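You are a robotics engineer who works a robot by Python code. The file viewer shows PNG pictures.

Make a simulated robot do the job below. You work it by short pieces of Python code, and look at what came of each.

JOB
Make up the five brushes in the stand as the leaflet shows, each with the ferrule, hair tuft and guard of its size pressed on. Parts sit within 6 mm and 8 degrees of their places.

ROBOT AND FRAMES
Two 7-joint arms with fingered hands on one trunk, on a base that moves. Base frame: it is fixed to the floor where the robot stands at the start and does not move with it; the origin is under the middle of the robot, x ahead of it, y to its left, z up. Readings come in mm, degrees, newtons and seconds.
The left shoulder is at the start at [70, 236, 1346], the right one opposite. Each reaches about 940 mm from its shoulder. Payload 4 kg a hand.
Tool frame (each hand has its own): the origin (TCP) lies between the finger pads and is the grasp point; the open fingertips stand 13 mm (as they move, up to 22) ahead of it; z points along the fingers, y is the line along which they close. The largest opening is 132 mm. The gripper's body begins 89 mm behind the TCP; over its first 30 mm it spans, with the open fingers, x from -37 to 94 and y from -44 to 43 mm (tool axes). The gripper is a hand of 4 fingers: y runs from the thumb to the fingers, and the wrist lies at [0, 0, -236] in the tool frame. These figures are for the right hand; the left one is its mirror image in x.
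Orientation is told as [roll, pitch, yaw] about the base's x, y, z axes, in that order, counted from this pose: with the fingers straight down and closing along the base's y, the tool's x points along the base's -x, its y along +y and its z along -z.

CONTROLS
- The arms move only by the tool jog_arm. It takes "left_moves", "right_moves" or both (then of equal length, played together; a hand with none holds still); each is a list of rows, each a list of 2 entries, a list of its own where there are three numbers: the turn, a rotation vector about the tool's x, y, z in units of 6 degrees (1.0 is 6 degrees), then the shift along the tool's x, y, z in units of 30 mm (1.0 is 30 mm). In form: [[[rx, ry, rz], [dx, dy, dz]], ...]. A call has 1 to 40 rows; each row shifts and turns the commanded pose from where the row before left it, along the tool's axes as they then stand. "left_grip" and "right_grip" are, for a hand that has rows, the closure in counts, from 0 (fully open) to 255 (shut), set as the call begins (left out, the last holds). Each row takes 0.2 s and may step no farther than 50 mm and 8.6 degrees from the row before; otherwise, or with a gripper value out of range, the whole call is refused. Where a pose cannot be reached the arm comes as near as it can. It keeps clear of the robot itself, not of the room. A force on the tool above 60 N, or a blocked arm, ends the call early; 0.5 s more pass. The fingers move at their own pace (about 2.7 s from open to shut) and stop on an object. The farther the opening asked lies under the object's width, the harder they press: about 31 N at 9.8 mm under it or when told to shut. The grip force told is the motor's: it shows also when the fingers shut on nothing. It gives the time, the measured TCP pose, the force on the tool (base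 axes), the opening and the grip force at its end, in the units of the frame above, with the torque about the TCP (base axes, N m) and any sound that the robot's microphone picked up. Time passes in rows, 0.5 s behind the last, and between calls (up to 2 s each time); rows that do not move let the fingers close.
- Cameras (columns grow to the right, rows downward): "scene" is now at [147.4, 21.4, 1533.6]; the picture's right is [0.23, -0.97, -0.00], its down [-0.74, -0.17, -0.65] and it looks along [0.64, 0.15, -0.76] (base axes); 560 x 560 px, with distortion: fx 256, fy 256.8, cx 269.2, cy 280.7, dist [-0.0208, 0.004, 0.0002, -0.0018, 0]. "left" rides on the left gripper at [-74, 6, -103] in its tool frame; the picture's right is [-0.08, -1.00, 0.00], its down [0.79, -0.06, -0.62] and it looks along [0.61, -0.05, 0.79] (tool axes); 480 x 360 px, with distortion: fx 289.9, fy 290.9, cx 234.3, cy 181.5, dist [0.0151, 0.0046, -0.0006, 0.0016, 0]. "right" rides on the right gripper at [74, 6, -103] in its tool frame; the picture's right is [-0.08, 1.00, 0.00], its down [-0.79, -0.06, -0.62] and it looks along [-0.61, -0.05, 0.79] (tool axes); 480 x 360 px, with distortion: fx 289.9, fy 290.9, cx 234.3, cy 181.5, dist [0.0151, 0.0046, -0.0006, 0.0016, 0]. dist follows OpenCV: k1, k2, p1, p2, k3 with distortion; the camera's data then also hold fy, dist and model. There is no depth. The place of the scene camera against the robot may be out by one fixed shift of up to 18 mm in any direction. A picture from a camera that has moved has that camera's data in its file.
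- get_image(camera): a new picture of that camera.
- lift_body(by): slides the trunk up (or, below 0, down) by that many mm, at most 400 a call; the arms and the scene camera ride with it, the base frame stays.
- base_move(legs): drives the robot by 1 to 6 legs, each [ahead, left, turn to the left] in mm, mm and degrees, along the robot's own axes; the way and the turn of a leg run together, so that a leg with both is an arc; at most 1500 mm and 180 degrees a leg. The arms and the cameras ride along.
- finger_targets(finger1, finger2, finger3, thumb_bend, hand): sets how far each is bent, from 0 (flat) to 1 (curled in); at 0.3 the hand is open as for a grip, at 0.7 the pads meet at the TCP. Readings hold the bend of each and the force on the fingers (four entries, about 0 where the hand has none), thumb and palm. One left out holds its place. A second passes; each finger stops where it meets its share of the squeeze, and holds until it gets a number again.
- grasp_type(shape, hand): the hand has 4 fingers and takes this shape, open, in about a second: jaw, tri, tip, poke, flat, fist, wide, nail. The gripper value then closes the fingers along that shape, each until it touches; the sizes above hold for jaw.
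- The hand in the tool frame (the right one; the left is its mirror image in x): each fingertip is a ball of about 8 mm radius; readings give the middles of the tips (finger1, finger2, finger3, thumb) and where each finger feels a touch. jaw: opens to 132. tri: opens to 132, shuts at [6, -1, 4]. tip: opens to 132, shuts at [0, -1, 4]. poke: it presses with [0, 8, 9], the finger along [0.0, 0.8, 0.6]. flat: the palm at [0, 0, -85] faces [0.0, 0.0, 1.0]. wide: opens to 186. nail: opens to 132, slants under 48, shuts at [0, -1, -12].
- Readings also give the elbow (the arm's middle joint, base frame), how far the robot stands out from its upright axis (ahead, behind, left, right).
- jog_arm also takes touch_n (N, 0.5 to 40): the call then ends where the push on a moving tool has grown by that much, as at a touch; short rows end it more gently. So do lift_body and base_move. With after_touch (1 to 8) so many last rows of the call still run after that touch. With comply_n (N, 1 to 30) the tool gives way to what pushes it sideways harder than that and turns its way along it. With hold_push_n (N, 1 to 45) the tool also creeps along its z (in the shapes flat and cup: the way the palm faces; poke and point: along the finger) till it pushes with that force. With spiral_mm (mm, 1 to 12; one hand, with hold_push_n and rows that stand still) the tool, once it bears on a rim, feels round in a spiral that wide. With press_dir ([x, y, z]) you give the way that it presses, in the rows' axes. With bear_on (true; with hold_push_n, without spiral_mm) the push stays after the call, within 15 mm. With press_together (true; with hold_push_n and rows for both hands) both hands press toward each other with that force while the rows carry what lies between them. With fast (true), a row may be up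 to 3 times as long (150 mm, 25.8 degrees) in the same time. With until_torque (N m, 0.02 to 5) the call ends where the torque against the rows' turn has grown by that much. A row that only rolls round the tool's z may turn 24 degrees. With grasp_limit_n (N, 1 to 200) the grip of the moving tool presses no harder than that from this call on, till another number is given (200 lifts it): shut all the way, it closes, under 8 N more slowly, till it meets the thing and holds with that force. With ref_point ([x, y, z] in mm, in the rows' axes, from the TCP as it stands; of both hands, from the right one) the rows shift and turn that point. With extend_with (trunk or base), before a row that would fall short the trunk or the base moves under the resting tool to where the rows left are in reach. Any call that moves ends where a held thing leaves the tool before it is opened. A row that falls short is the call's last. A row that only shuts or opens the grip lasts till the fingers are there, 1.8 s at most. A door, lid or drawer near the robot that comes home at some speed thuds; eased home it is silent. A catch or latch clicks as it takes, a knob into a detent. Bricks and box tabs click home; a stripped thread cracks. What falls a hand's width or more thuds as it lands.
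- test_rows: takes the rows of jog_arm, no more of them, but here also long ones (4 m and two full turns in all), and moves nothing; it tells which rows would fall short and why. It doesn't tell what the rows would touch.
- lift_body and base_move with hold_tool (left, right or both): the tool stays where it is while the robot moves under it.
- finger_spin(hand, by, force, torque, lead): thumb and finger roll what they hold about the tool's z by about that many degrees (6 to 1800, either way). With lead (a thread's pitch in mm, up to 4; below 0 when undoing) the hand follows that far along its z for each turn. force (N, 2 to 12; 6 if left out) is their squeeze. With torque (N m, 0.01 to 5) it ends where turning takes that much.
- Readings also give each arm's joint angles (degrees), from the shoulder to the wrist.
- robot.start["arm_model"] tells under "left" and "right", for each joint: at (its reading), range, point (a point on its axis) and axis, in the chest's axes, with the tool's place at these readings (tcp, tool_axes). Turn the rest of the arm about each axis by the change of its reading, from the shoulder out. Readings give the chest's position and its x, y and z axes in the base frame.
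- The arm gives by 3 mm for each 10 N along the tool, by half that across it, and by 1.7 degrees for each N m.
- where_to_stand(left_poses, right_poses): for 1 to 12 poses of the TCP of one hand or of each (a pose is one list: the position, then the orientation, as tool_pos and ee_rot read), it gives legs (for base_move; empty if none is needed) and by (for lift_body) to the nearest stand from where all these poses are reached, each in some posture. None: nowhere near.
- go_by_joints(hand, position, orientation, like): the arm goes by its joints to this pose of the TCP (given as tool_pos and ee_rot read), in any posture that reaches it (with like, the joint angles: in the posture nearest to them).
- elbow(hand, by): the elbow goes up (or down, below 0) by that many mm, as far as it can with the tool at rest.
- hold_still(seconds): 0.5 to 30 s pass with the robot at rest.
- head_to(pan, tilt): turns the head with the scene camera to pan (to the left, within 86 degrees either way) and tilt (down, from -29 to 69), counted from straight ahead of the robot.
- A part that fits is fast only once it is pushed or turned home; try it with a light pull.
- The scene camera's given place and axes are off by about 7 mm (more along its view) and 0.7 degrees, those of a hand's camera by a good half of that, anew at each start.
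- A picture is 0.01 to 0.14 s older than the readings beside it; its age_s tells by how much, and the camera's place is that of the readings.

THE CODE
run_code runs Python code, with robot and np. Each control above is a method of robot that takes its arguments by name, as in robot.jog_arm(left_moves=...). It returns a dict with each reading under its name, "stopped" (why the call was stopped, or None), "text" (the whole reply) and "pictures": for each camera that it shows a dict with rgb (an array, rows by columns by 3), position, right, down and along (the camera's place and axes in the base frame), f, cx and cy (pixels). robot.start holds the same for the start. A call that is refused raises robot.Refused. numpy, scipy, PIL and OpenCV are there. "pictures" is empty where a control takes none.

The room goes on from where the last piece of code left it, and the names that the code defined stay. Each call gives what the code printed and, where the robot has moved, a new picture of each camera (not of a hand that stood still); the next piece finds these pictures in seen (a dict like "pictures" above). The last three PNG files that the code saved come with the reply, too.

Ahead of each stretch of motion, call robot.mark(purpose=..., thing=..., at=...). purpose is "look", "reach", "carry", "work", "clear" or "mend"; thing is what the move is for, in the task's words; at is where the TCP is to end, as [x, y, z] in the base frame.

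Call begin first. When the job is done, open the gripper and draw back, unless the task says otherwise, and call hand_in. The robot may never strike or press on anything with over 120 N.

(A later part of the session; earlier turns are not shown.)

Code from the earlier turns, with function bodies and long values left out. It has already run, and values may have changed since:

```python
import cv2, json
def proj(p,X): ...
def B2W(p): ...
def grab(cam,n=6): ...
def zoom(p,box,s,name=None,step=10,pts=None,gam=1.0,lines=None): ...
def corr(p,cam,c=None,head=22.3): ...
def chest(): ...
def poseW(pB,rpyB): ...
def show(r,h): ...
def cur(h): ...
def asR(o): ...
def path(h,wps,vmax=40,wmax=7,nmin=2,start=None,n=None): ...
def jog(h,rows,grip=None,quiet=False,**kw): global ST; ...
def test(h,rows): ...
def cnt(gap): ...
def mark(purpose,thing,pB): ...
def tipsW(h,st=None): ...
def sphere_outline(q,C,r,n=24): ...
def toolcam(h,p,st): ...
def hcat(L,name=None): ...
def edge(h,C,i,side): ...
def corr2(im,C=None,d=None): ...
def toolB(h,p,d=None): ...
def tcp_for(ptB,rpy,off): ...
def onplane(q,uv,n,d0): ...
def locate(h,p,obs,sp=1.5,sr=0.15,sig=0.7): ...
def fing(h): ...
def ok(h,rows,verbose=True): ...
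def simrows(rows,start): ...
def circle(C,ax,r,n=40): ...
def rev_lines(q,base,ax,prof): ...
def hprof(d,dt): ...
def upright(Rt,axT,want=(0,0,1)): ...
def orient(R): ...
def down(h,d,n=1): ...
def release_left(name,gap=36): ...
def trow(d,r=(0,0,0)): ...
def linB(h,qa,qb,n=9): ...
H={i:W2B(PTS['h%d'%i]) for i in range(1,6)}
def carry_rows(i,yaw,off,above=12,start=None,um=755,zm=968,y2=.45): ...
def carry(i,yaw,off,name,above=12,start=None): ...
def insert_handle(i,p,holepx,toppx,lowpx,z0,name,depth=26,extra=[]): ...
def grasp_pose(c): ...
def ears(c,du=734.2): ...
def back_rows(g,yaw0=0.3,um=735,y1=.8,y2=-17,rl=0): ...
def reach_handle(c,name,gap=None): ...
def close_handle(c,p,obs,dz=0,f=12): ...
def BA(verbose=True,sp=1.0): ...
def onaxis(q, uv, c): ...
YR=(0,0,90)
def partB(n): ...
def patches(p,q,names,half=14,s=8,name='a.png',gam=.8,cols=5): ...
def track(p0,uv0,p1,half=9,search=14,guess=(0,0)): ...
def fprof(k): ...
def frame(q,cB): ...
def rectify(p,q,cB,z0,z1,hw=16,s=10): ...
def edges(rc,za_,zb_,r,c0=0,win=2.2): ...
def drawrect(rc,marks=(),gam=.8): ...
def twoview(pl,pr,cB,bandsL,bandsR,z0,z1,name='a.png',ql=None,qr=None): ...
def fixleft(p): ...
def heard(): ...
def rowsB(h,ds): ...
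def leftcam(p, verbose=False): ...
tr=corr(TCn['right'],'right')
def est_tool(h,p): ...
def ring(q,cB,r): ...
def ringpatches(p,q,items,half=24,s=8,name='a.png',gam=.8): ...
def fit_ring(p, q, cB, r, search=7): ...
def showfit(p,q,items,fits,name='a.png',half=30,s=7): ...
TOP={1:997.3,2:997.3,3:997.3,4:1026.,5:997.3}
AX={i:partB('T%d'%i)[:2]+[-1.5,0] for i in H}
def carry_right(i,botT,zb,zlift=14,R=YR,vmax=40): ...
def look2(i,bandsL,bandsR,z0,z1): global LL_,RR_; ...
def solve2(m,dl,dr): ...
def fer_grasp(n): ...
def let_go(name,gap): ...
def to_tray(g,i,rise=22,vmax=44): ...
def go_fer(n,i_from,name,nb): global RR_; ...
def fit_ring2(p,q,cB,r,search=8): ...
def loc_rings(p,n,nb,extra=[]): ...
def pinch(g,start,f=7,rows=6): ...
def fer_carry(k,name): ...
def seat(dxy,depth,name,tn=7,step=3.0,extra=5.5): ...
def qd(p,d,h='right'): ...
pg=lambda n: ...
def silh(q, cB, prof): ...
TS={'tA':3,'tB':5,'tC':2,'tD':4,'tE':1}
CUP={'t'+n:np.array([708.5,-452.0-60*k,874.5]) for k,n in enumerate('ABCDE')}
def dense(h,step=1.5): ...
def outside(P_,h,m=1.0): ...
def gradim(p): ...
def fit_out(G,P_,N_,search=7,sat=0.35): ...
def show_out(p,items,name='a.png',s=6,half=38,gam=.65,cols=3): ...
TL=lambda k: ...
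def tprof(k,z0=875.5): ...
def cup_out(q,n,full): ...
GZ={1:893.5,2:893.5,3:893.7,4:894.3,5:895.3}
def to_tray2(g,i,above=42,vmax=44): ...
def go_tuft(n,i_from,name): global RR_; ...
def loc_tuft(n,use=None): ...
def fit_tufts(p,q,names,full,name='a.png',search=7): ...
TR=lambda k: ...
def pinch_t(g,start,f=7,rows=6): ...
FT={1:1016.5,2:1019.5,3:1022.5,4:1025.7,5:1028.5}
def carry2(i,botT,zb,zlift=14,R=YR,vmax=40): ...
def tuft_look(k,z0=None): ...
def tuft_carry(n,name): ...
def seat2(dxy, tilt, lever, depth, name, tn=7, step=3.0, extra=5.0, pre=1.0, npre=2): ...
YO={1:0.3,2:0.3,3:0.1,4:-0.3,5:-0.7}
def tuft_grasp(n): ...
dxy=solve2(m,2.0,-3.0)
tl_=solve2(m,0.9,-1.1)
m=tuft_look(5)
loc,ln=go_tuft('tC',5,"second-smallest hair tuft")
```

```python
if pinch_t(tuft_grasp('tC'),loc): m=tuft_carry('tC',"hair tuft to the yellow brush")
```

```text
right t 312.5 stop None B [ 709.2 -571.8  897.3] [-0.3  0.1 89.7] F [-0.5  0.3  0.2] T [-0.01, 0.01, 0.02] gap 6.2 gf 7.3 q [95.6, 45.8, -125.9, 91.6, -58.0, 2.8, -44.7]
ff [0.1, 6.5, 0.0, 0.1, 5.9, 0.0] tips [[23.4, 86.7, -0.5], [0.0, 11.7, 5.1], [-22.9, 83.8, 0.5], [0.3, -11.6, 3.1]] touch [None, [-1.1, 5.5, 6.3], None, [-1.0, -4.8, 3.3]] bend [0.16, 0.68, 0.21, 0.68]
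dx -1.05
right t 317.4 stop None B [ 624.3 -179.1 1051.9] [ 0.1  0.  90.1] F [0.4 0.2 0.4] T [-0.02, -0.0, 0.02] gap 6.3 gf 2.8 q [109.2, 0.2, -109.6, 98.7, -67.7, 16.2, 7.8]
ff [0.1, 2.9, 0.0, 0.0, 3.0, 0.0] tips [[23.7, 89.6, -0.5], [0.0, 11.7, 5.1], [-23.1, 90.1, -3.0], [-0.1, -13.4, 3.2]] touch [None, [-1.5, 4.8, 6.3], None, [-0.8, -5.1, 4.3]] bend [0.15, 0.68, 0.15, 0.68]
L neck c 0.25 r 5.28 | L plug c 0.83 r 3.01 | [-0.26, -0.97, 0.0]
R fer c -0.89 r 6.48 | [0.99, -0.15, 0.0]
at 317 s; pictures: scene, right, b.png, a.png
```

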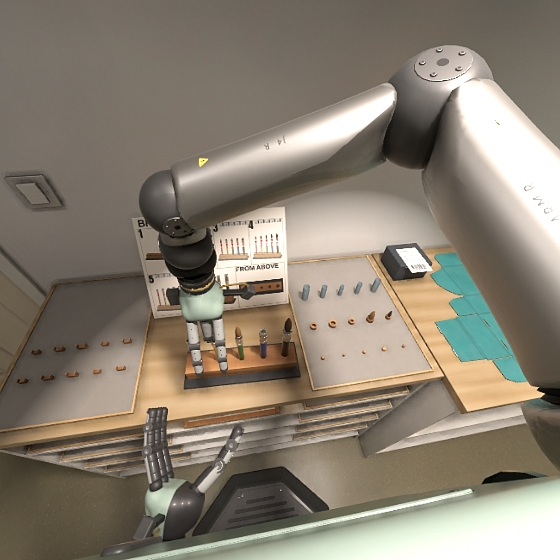

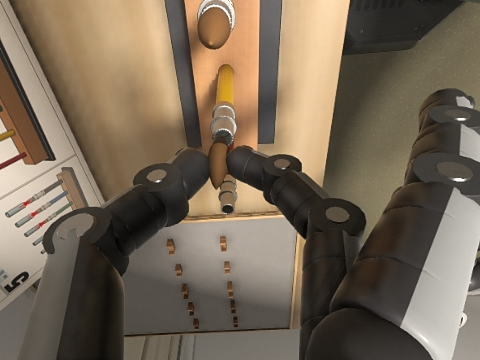

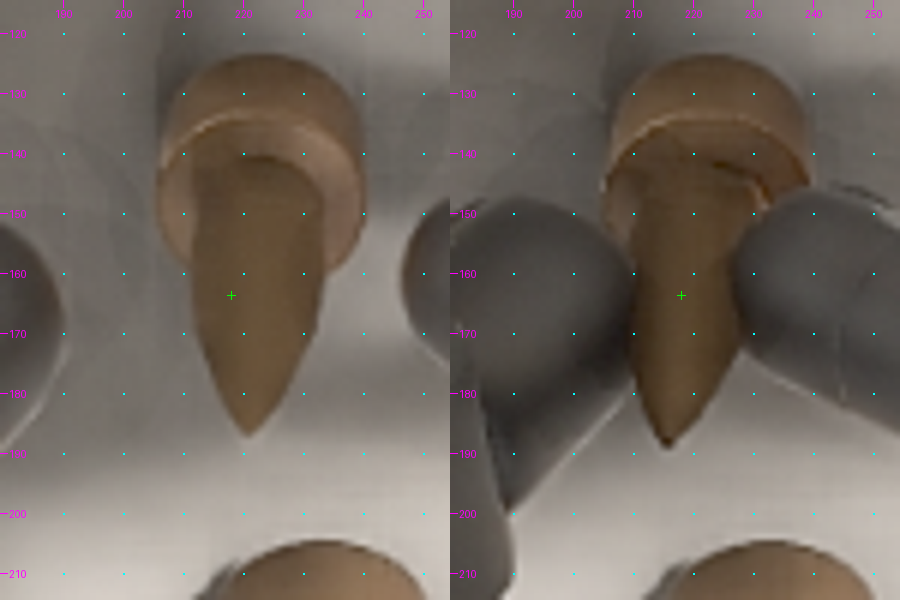

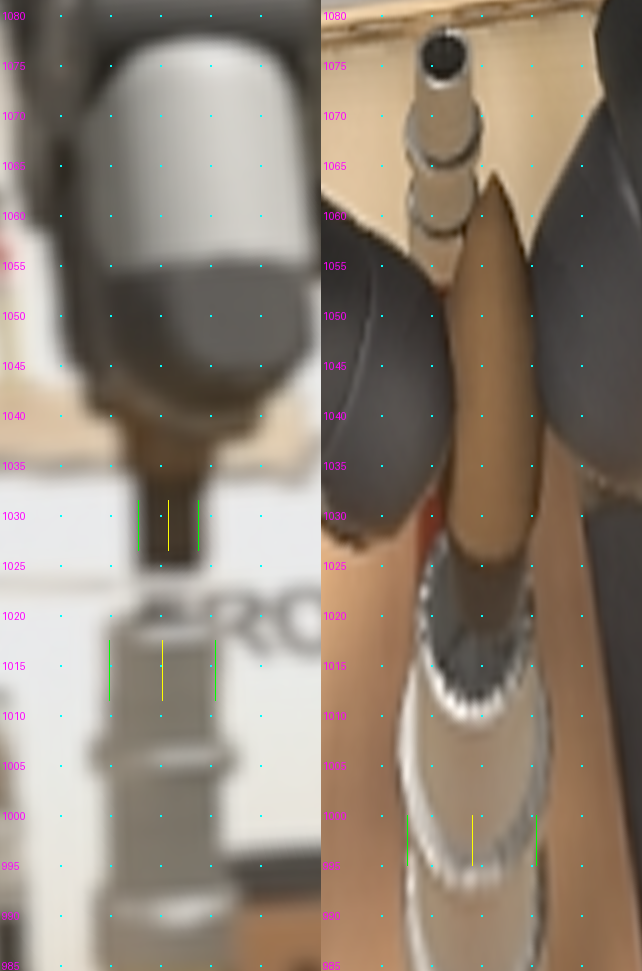

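```python
dxy=solve2(m,-0.6,-1.55);print(dxy)
sn=seat2(dxy,(0,0),27,14.2,"hair tuft in the yellow brush",pre=1.5);m=tuft_look(2)
```

```text
[-1.4  1. ]
right t 319.9 stop None B [ 625.  -179.6 1034.5] [ 0.  -0.1 90.1] F [0.2 0.4 5. ] T [0.04, 0.01, -0.01] gap 7.6 gf 7.3 q [107.5, -0.3, -110.6, 98.3, -66.9, 14.4, 7.8]
ff [0.1, 7.7, 0.0, 0.1, 8.0, 0.0] tips [[23.0, 83.8, 1.8], [0.0, 11.7, 5.1], [-22.5, 83.2, 0.7], [-0.5, -11.5, 3.6]] touch [None, [-0.4, 5.4, 5.4], None, [-0.9, -4.9, 4.1]] bend [0.21, 0.69, 0.21, 0.68]
['heard: snap'] travel 17.4
L neck c 0.35 r 6.14 | L plug c -1.15 r 3.06 | [-0.26, -0.97, 0.0]
R fer c -0.62 r 6.39 | [0.99, -0.16, 0.0]
at 320 s; pictures: scene, right, a.png
```

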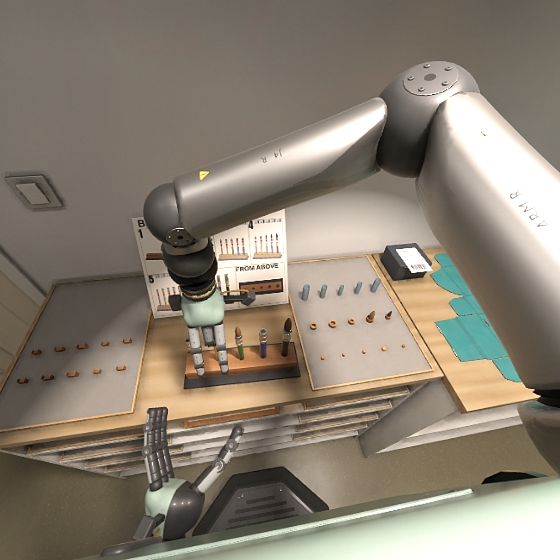

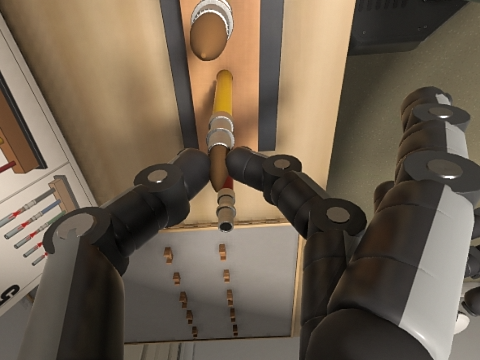

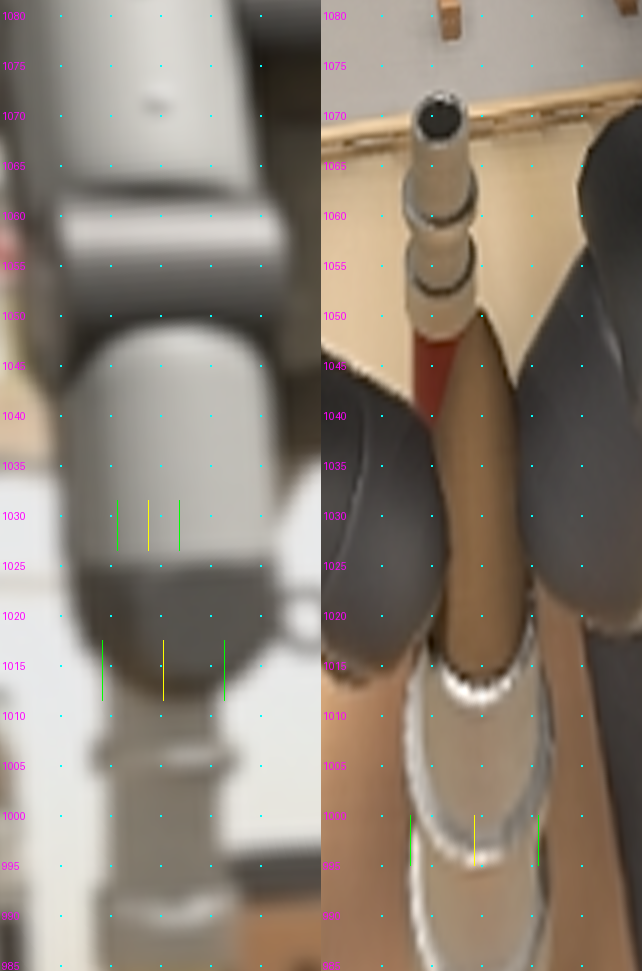

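```python
let_go("hair tuft in the yellow brush",26);TOP[2]=FT[2]+TL(2)
loc,ln=go_tuft('tD',2,"second-largest hair tuft")
```

```text
right t 322.6 stop None B [ 623.5 -178.4 1033.7] [ 0.1  0.  90.2] F [ 0.   0.3 -0.2] T [0.0, 0.0, 0.0] gap 27.1 gf 0.0 q [107.3, -0.4, -110.7, 98.3, -66.8, 14.3, 7.9]
right t 327.2 stop None B [ 706.4 -632.3  894.1] [ 0.2 -0.3 89.6] F [-0.5  0.9  0.2] T [-0.01, 0.01, 0.0] gap 32.1 gf 0.0 q [95.0, 51.2, -125.8, 87.2, -58.2, 4.8, -53.7]
tD cup [0.8, 2.4] 0.9 tuft [0.4, 2.2] 1.5
tE both [0.8, 3.4] 1.09
tC cup [0.4, 2.4] 1.52 
tB cup [0.6, 2.0] 1.54 
dp [ 0.2 -0.8 -0.9] [-0.05, -0.03, -0.02] res 0.2
tool [ 708.4 -631.2  891.6] cup in tool [ 0.6 -0.1 16.1] lean [ 0.1 -0.3  0. ]
at 327 s; pictures: scene, right, a.png
```

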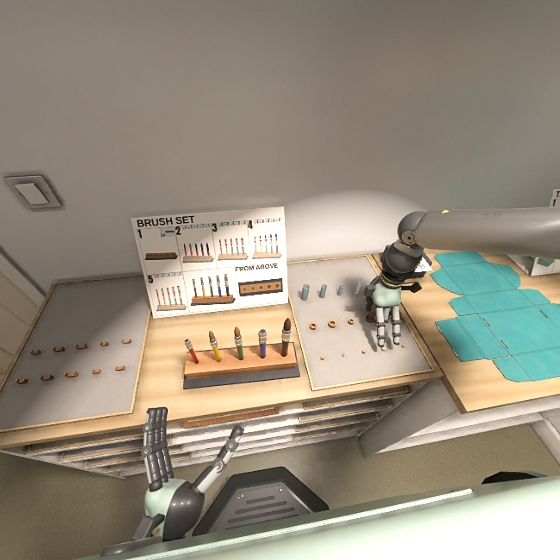

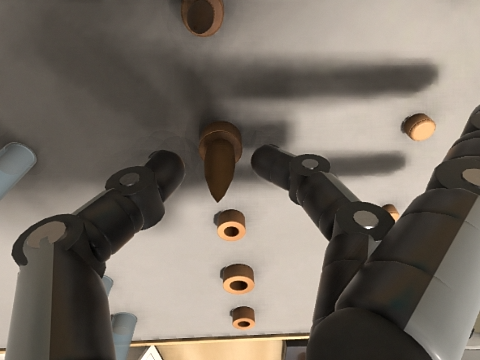

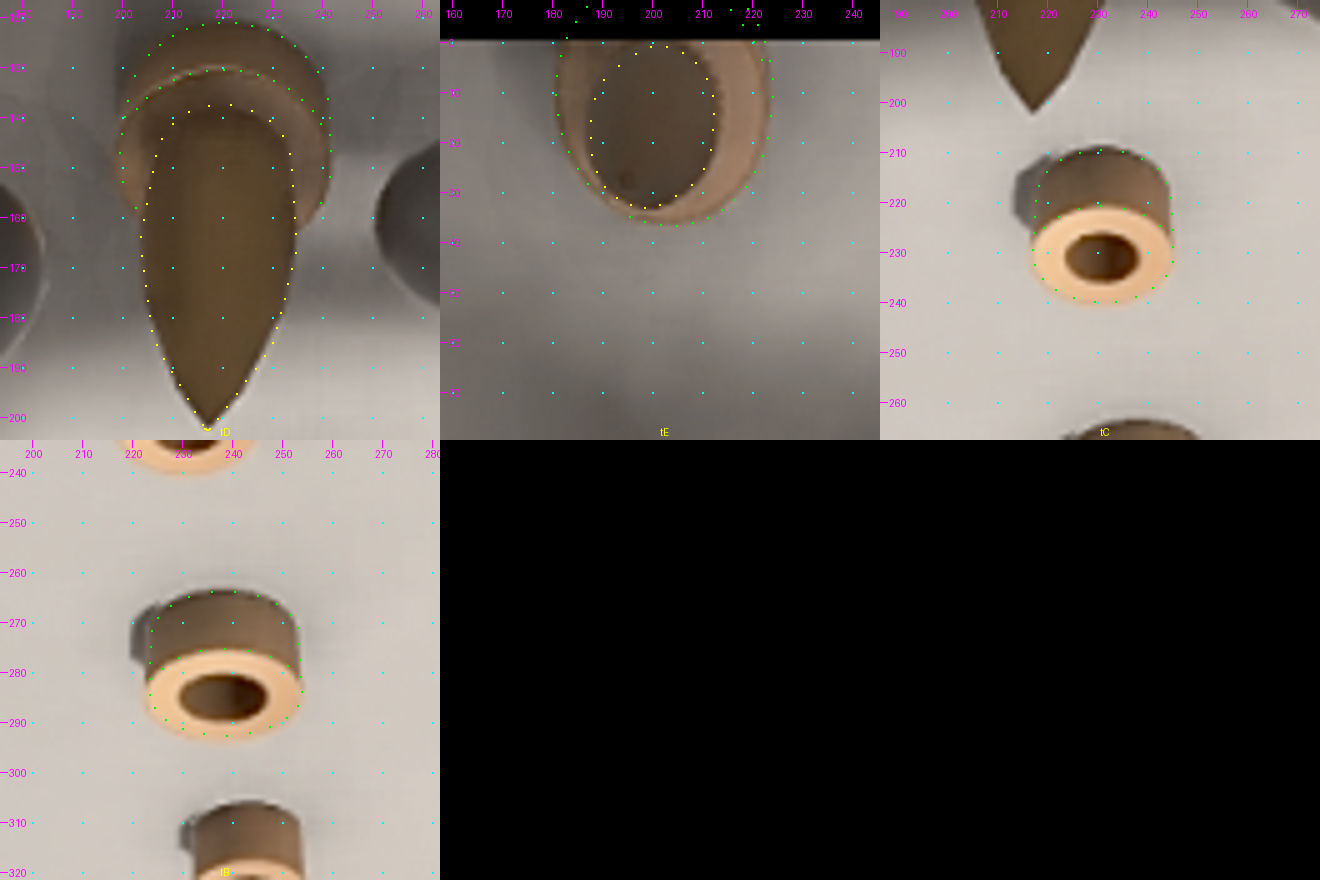

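```python
if pinch_t(tuft_grasp('tD'),loc): m=tuft_carry('tD',"hair tuft to the blue brush")
```

```text
right t 330.7 stop None B [ 707.1 -630.5  897.2] [-0.2  0.2 90.3] F [-0.7 -0.7  0.5] T [-0.0, 0.02, 0.02] gap 12.2 gf 6.8 q [95.4, 51.4, -125.9, 88.1, -58.5, 4.0, -53.8]
ff [0.0, 5.7, 0.0, 0.0, 5.3, 0.0] tips [[23.4, 86.0, 0.9], [0.4, 11.8, 5.2], [-23.0, 78.9, 3.6], [0.4, -15.7, 2.8]] touch [None, [0.3, 7.1, 4.6], None, [0.0, -6.9, 4.4]] bend [0.18, 0.68, 0.25, 0.66]
dx 0.15
right t 335.0 stop None B [ 621.1 -291.  1061. ] [ 0.4  0.2 89.7] F [0.2 0.1 0.4] T [0.03, -0.0, -0.02] gap 12.2 gf 6.9 q [112.9, 17.1, -113.3, 113.7, -66.7, 14.0, 4.8]
ff [0.1, 5.4, 0.1, 0.0, 5.5, 0.0] tips [[23.5, 85.2, 1.1], [0.4, 11.8, 5.2], [-23.0, 77.5, 3.9], [0.4, -15.7, 2.8]] touch [None, [-0.3, 6.2, 5.2], None, [-0.1, -7.7, 4.2]] bend [0.18, 0.68, 0.26, 0.66]
L neck c 0.08 r 7.40 | L plug c -0.09 r 4.39 | [-0.55, -0.83, 0.0]
R fer c 0.85 r 6.96 | [0.99, -0.13, 0.0]
at 335 s; pictures: scene, right, b.png, a.png
```

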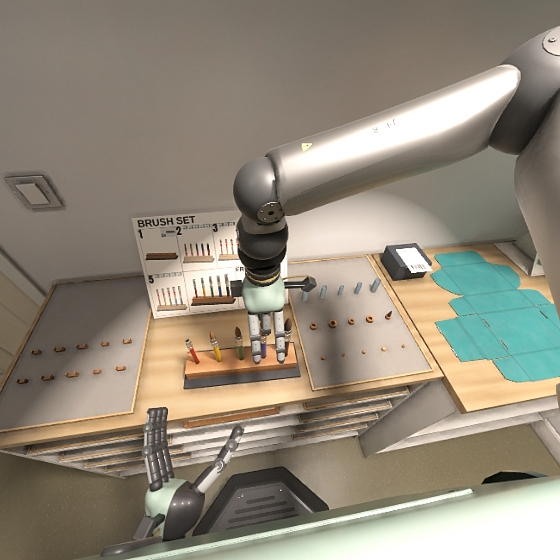

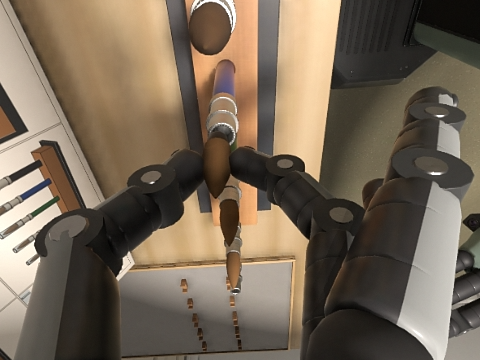

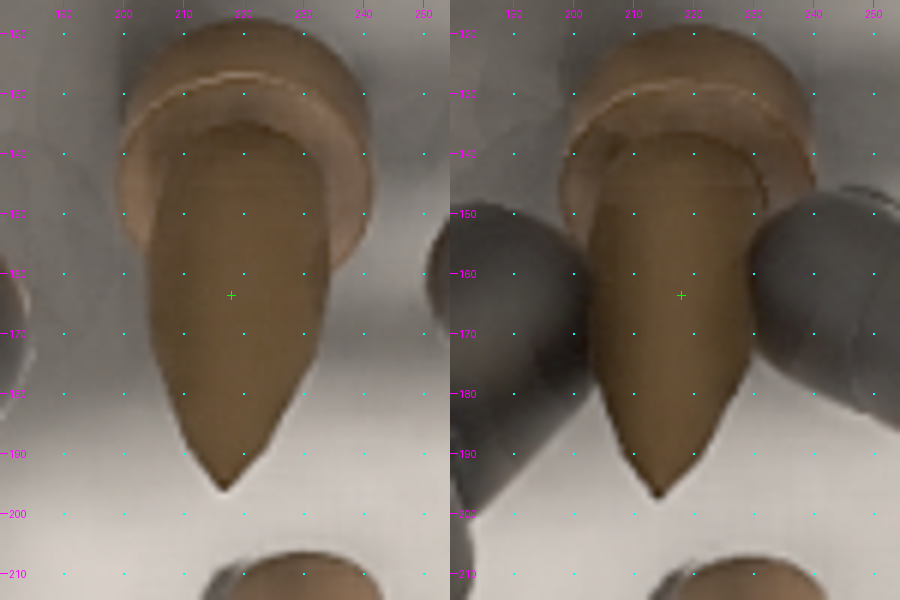

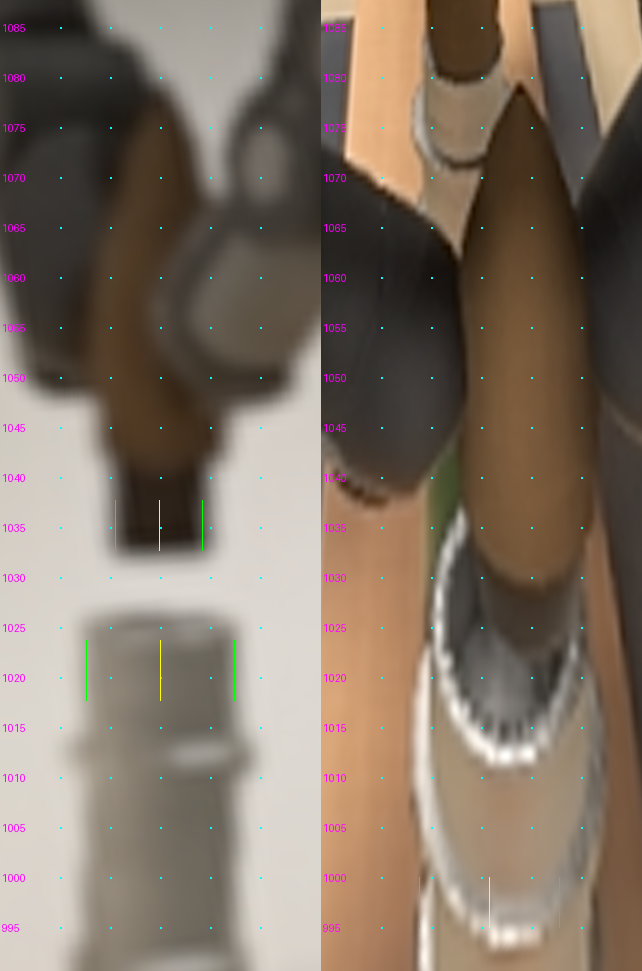

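```python
dxy=solve2(m,0.0,-2.4);tl_=solve2(m,-1.1,-1.4);print(dxy,tl_)
sn=seat2(dxy,(tl_[0],tl_[1]*0.7),28,15.2,"hair tuft in the blue brush",pre=2);m=tuft_look(4)
```

```text
[-2.2  1.5] [-1.1  2.1]
right t 337.5 stop None B [ 618.7 -289.9 1043.6] [ 1.2 -1.5 89.7] F [-0.2 -0.5  6.8] T [0.0, -0.02, 0.0] gap 12.9 gf 7.2 q [110.5, 18.2, -114.0, 113.5, -65.0, 12.1, 3.7]
ff [0.0, 7.7, 0.0, 0.0, 7.6, 0.0] tips [[23.5, 85.2, 1.1], [0.4, 11.8, 5.2], [-23.0, 77.5, 3.9], [0.4, -15.7, 2.8]] touch [None, [0.6, 5.6, 4.8], None, [-0.2, -7.9, 3.7]] bend [0.18, 0.68, 0.26, 0.66]
['heard: snap'] travel 17.4
L neck c 0.26 r 7.35 | L plug c -1.44 r 5.66 | [-0.55, -0.83, 0.0]
R fer c 1.35 r 8.32 | [0.99, -0.13, 0.0]
at 337 s; pictures: scene, right, a.png
```

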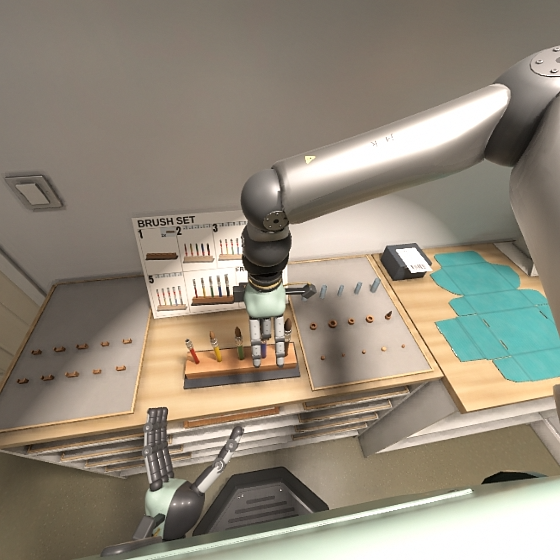

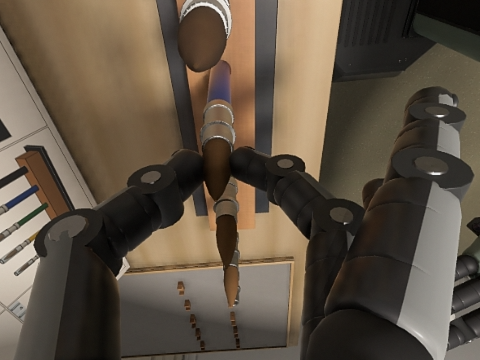

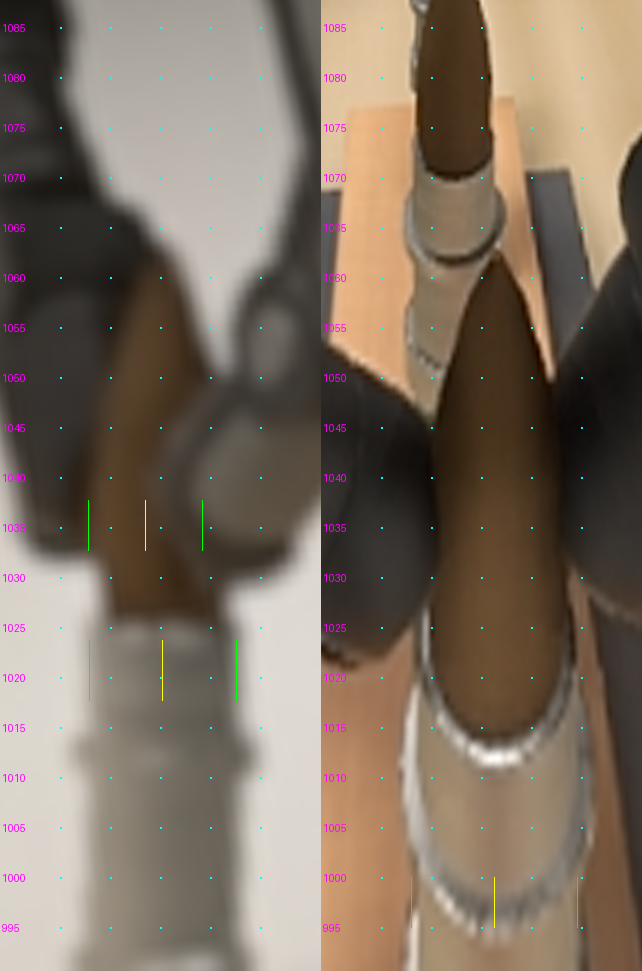

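```python
def to_tray2(g,i,above=42,vmax=44):
    p,R=cur('right');d=g-p
    zt=max([p[2]+20]+[TOP[j]+26 for j in H if j>=i])
    s=np.clip((-392-p[1])/d[1],0.15,0.8)
    w=[(np.r_[p[:2],max(TOP[i]+17,p[2]+12)],R,1.6)]
    if i<4: w+=[(np.r_[p[0]+0.1*d[0],p[1]-45,zt],YR)]
    if i==4: w+=[(np.r_[p[0]+0.05*d[0],p[1]-30,zt],YR)]
    w+=[(np.r_[p[0]+d[0]*min(s,.55),p[1]+d[1]*s,zt],YR),(np.r_[(p+d*(s+(1-s)*0.88))[:2],g[2]+max(above+30,0.5*(zt-g[2]))],YR),(g+[0,0,above],YR,1.0),(g,YR,2.4)]
    return path('right',w,vmax=vmax)
let_go("hair tuft in the blue brush",30);TOP[4]=FT[4]+TL(4)
loc,ln=go_tuft('tE',4,"smallest hair tuft")
```

```text
right t 338.5 stop None B [ 620.1 -290.9 1042.6] [ 1.2 -1.5 89.7] F [-0.7 -0.3  0.7] T [0.03, 0.01, -0.01] gap 24.6 gf 0.0 q [110.4, 18.3, -114.1, 113.6, -64.9, 12.1, 3.6]
right t 343.2 stop None B [ 711.1 -691.1  893.4] [ 0.2  0.1 90.1] F [ 0.5 -0.6 -0.5] T [0.01, -0.04, -0.03] gap 24.5 gf 0.1 q [92.1, 55.0, -122.9, 80.1, -59.5, 6.1, -63.9]
tE cup [1.0, -2.0] 0.84 tuft [1.0, -1.4] 1.71
tD cup [1.2, -0.2] 1.48 
tC cup [0.8, 0.4] 1.56 
dp [ 0.6  1.5 -0.8] [-0.03, -0.03, -0.01] res 0.5
tool [ 710.7 -690.8  890.5] cup in tool [ 1.   2.2 15. ] lean [0.1 0.  0. ]
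at 343 s; pictures: scene, right, a.png
```

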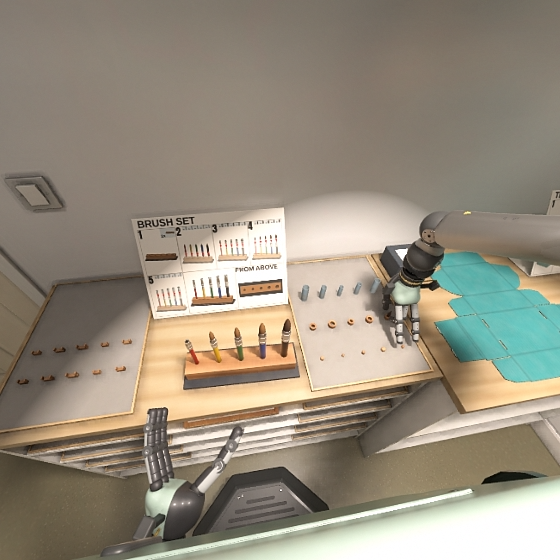

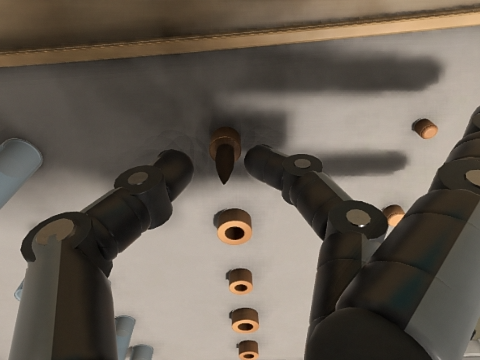

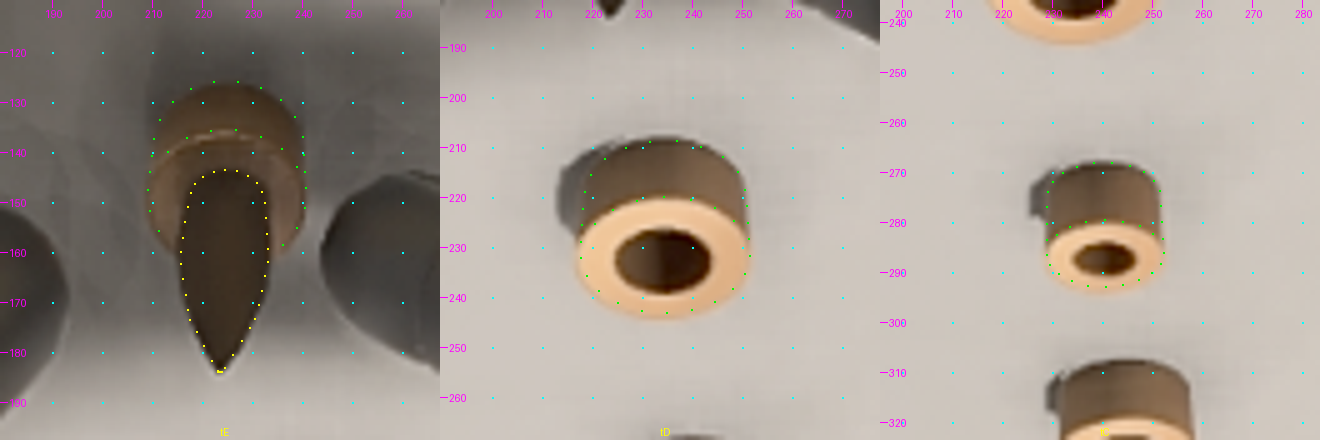

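```python
GZ[1]=891.8;YO[1]=0.0
if pinch_t(tuft_grasp('tE'),loc): m=tuft_carry('tE',"smallest hair tuft to the red brush")
```

```text
right t 346.4 stop None B [ 708.4 -690.8  894.5] [ 0.2  0.1 90.1] F [-1.2  0.7 -0.5] T [0.01, 0.01, -0.02] gap 6.2 gf 6.9 q [92.3, 55.3, -122.8, 80.7, -59.7, 5.9, -63.7]
ff [0.0, 6.1, 0.1, 0.0, 4.9, 0.1] tips [[22.3, 77.9, 4.2], [-0.3, 8.6, 4.7], [-23.1, 85.7, 0.8], [-0.2, -13.6, 3.3]] touch [None, [1.1, 4.0, 5.6], None, [0.8, -4.8, 3.0]] bend [0.26, 0.7, 0.18, 0.67]
dx 0.9500000000000001
right t 351.8 stop None B [ 626.7 -122.3 1050.7] [-0.2 -0.2 90.1] F [ 0.   0.6 -0.6] T [0.01, 0.02, 0.01] gap 6.6 gf 6.8 q [110.1, -9.1, -110.6, 89.6, -65.9, 19.7, 9.1]
ff [0.0, 5.3, 0.1, 0.0, 5.4, 0.0] tips [[23.6, 76.9, 4.2], [-0.3, 8.6, 4.7], [-22.6, 79.6, 2.6], [-0.6, -12.0, 2.8]] touch [None, [0.5, 2.8, 4.6], None, [0.7, -5.4, 2.9]] bend [0.27, 0.7, 0.24, 0.67]
L neck c 0.41 r 4.58 | L plug c 2.29 r 3.11 | [-0.07, -1.0, 0.0]
R fer c 0.56 r 5.86 | [0.99, -0.17, 0.0]
at 352 s; pictures: scene, right, b.png, a.png
```

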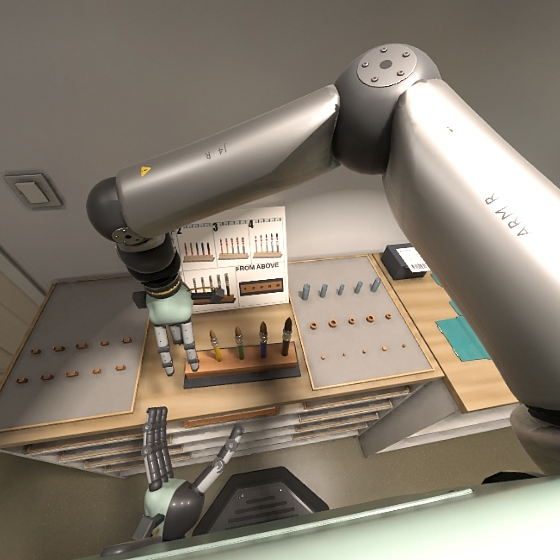

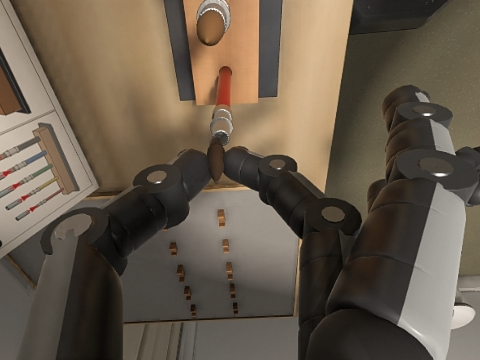

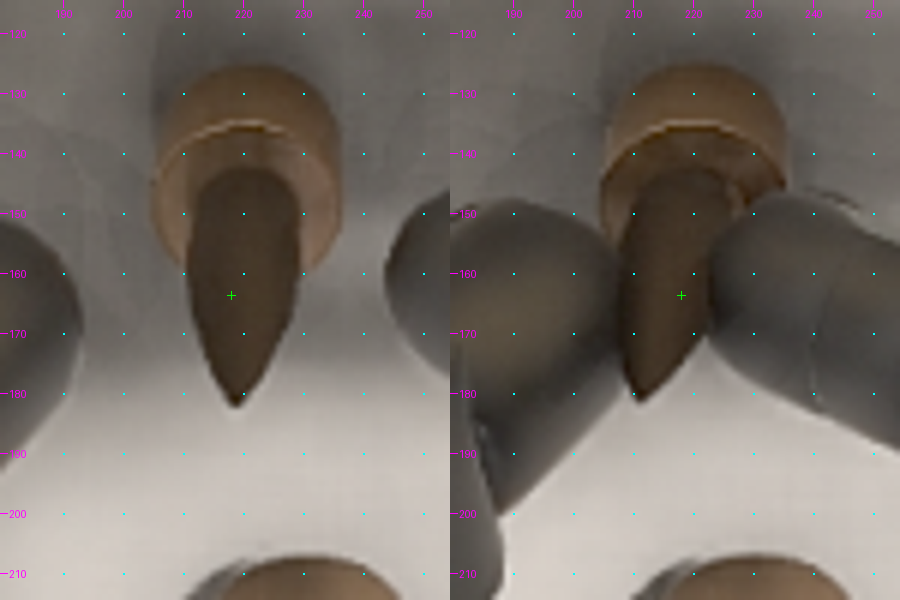

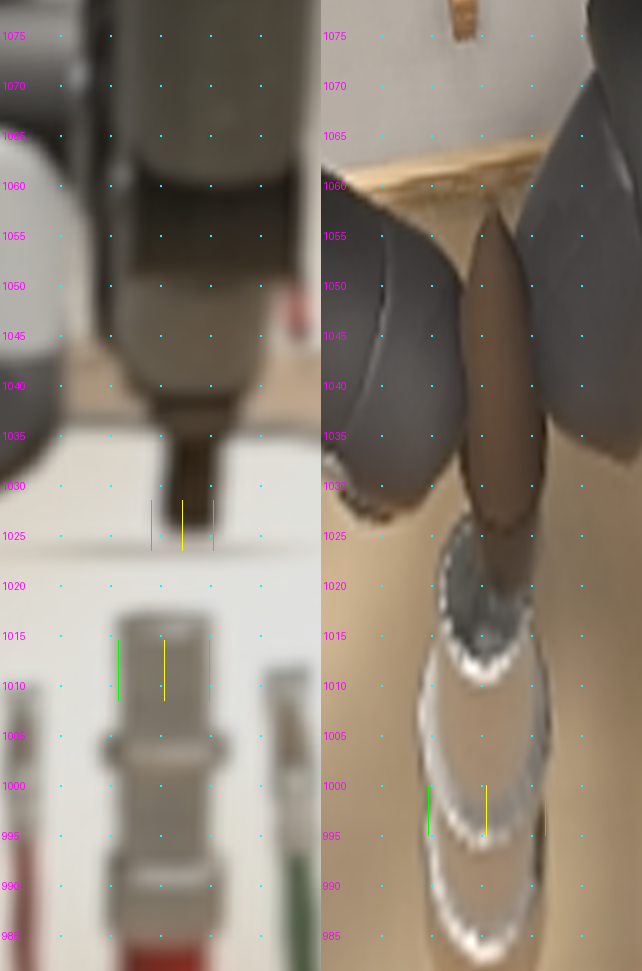

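```python
rc=rectify(LL_,leftcam(LL_),np.r_[AX[1],1000],1000,1050,s=16)
for z in (1026.5,1028,1029.5,1031,1032.5): print(z,np.round(edges(rc,z-.6,z+.6,2.5,3.0,1.5),2))
for z in (1036.8,1038): print(z,np.round(edges(rc,z-.5,z+.5,4.3,3.5,1.5),2))
for z in (1007,1010,1013,1015): print(z,np.round(edges(rc,z-.6,z+.6,4.6,0.4,1.5),2))
hcat([drawrect(rc,gam=.7),zoom(RR_,(195,110,245,195),9,gam=.6,pts=proj(tr,[(0.6,-1.3,z) for z in (-10.7,4.3,16.3,26)]))],'a.png')
```

```text
1026.5 [2.8 2.7]
1028 [2.9 2.7]
1029.5 [2.9 2.7]
1031 [3.4 2.3]
1032.5 [3.5 2.3]
1036.8 [3.2 4.5]
1038 [3.3 4.5]
1007 [0.3 4.6]
1010 [0.4 4.6]
1013 [0.5 4.6]
1015 [0.5 4.6]
at 352 s; pictures: a.png
```

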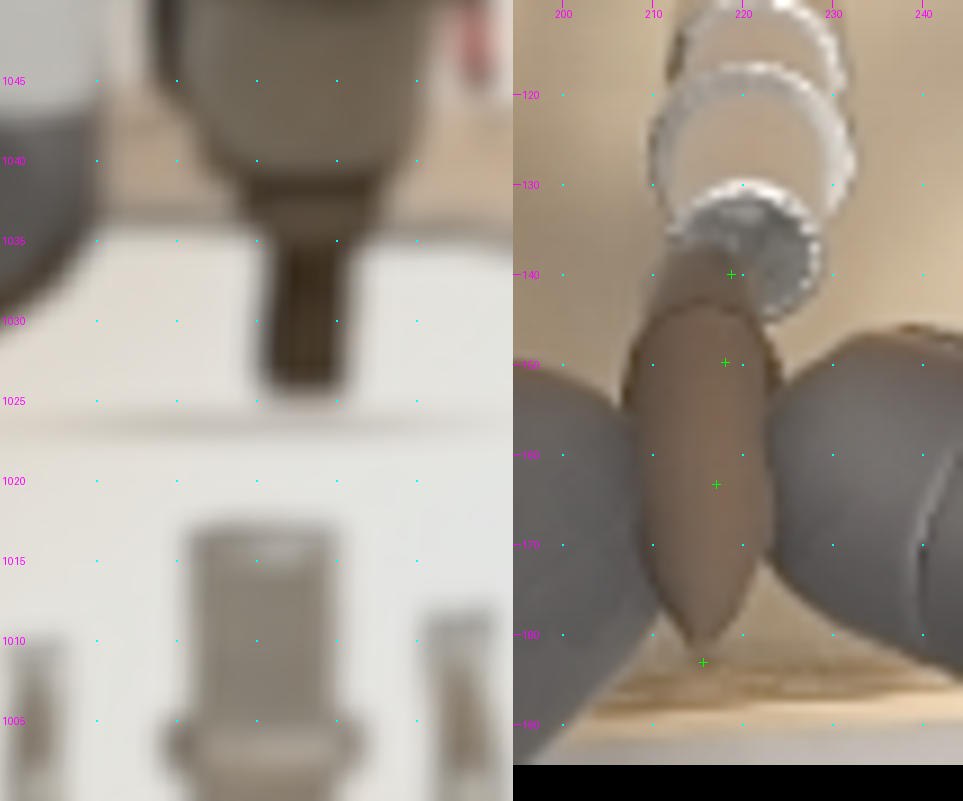

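```python
dxy=solve2(m,-2.25,-2.1);tl_=solve2(m,1.5,-2.0);print(dxy,tl_)
sn=seat2(dxy,tl_,25.5,17.3,"smallest hair tuft in the red brush",pre=3);m=tuft_look(1)
```

```text
[-1.7  2.4] [-2.3 -1.3]
right t 354.7 stop stopped in row 11 (right hand): the force on the tool changed by as much as was asked; the commanded pose now lies on the row's line, as far along as the tool got B [ 625.  -118.7 1031.4] [ 2.1  1.1 90. ] F [-0.1  0.   3.8] T [-0.01, 0.0, 0.0] gap 6.6 gf 7.1 q [107.9, -11.5, -112.4, 85.5, -66.0, 21.6, 7.1]
ff [0.1, 6.0, 0.0, 0.0, 6.2, 0.0] tips [[23.6, 76.9, 4.2], [-0.3, 8.6, 4.7], [-23.1, 79.0, 2.9], [-0.6, -12.0, 2.8]] touch [None, [1.4, 3.1, 5.7], None, [1.6, -5.6, 3.1]] bend [0.27, 0.7, 0.25, 0.67]
['heard: snap'] travel 19.3
L neck c 0.46 r 4.53 | L plug c 0.05 r 5.48 | [-0.07, -1.0, 0.0]
R fer c 0.09 r 6.02 | [0.99, -0.14, 0.0]
at 355 s; pictures: scene, right, a.png
```

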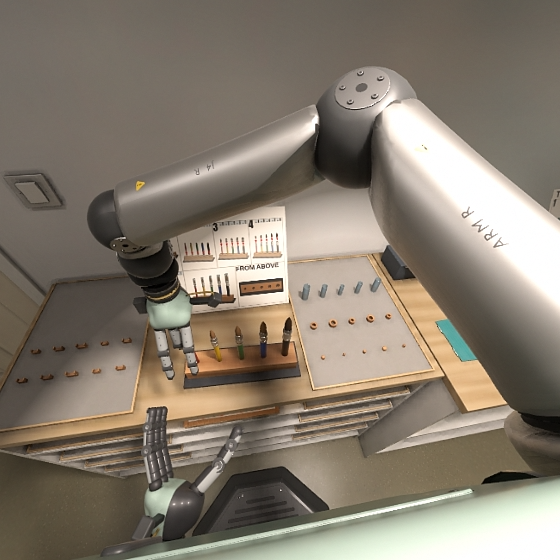

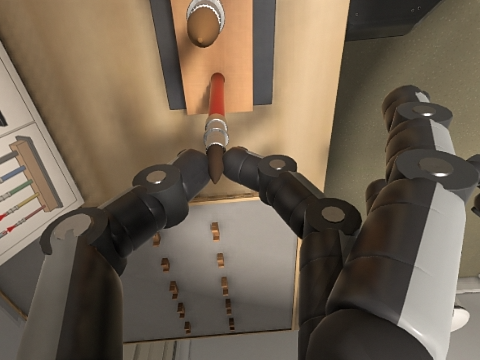

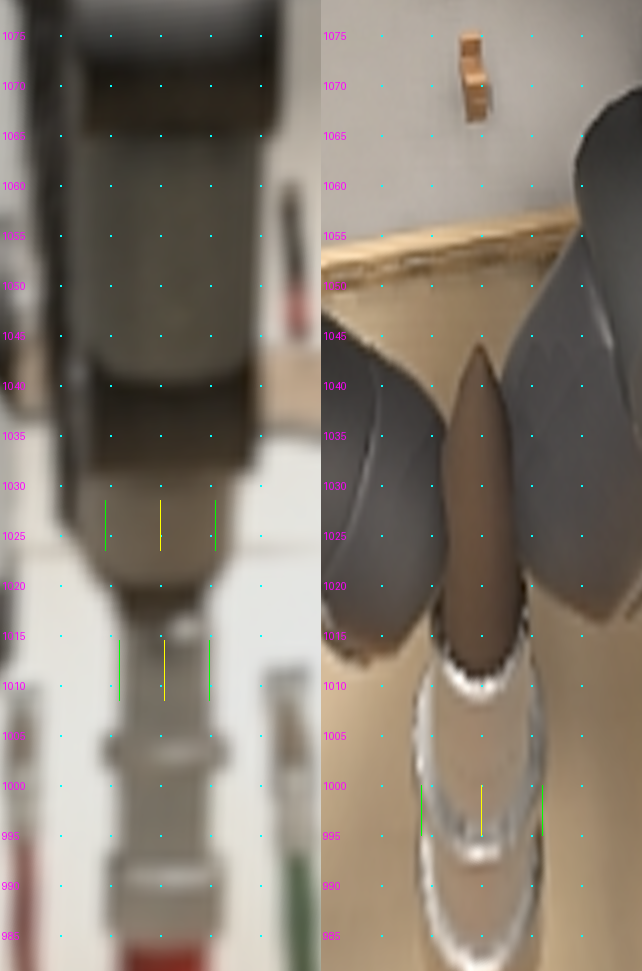

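```python
GS={'gA':5,'gB':3,'gC':1,'gD':2,'gE':4}
GR={1:6.6,2:7.55,3:8.5,4:9.45,5:10.4};GL=lambda k:45.2+4.05*(k-1)
GP={'g'+n:np.array([817.4,-452.0-60*j,865.3+GL(GS['g'+n])]) for j,n in enumerate('ABCDE')};print(GP)
GFULL=set(GS)
def g_out(q,n):
    c=GP[n];r=GR[GS[n]];hc=silh(q,c,[(c[2],r),(865.5,r)]);rg=ring(q,c,r)
    P1,N1=dense(hc);P2,N2=dense(rg);m=np.array([cv2.pointPolygonTest(hc[:-1].astype(np.float32),(float(x),float(y)),True)>1.5 for x,y in P2])
    return np.vstack([P1,P2[m]]),np.vstack([N1,N2[m]])
def guard_grasp(n,yo=-0.8): return tcp_for(GP[n],YR,(0.3,yo,-3.0))
def to_guard(g,i,vmax=46):
    p,R=cur('right');d=g-p
    zt=max([p[2]+20]+[TOP[j]+26 for j in H if j>=i])
    s=np.clip((-392-p[1])/d[1],0.15,0.8)
    w=[(np.r_[p[:2],max(TOP[i]+17,p[2]+12)],R,1.6)]
    if i<4: w+=[(np.r_[p[0]+0.03*d[0],p[1]-45,zt],YR)]
    if i==4: w+=[(np.r_[p[0]+0.03*d[0],p[1]-30,zt],YR)]
    w+=[(np.r_[p[0]+d[0]*min(s,.4),p[1]+d[1]*s,zt],YR),(np.r_[(p+d*np.array([.9,s+(1-s)*0.9,0]))[:2],g[2]+max(65,0.45*(zt-g[2]))],YR),(g+[0,0,28],YR,1.0),(g,YR,2.2)]
    return path('right',w,vmax=vmax)
def go_guard(n,i_from,name):
    global RR_
    g=guard_grasp(n);rows=to_guard(g,i_from)
    if not ok('right',rows): return None
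    mark("reach",name,g);jog('right',rows,grip=cnt(2*GR[GS[n]]+18))
    RR_=grab('right',6);return loc_guard(n)
def loc_guard(n,extra=[],search=7):
    q=corr(RR_,'right');G=gradim(RR_);names=list(GS);j=names.index(n);items=[];obs=[]
    for m_ in [n]+[x for x in names[j+1:j+2] if x in GFULL]:
        P_,N_=g_out(q,m_);d,sc_=fit_out(G,P_,N_,search);print(m_,d.round(1).tolist(),round(sc_,2));items.append((m_,[P_+d]));X=B2W(GP[m_]-[0,0,8]);obs.append((X,proj(q,X)[0]+d))
    show_out(RR_,items,'a.png',half=55,s=5,gam=.8)
    (pt,Rt),d=locate('right',RR_,obs+extra,sp=1.3,sig=.6);print('tool',pt,'guard top in tool',Rt.T@(GP[n]-pt));return (pt,Rt),d
let_go("hair tuft in the red brush",25);TOP[1]=FT[1]+TL(1);print(TOP)
loc,d=go_guard('gA',1,"largest guard")
```

```text
{'gA': array([ 817.4, -452. ,  926.7]), 'gB': array([ 817.4, -512. ,  918.6]), 'gC': array([ 817.4, -572. ,  910.5]), 'gD': array([ 817.4, -632. ,  914.5]), 'gE': array([ 817.4, -692. ,  922.6])}
right t 355.7 stop None B [ 624.7 -118.8 1031.6] [ 2.1  1.1 90. ] F [ 0.4  0.2 -0.4] T [-0.02, -0.04, 0.01] gap 18.5 gf 0.1 q [107.9, -11.5, -112.4, 85.6, -66.1, 21.6, 7.2]
{1: 1043.5, 2: 1050.65, 3: 1057.8, 4: 1065.15, 5: 1072.1}
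right t 360.7 stop None B [ 816.5 -452.8  924.2] [-0.  -0.2 90.1] F [ 0.6 -0.3  0.4] T [0.01, 0.01, 0.01] gap 39.7 gf 0.1 q [95.0, 20.1, -125.5, 66.1, -60.2, 17.4, -41.1]
gA [-1.6, 1.8] 1.25
gB [-1.6, 2.4] 1.89
dp [-0.7 -0.6 -0.4] [-0.03, 0.0, 0.03] res 0.2
tool [ 816.8 -452.   922.8] guard top in tool [-0.  -0.6 -3.9]
at 361 s; pictures: scene, right, a.png
```

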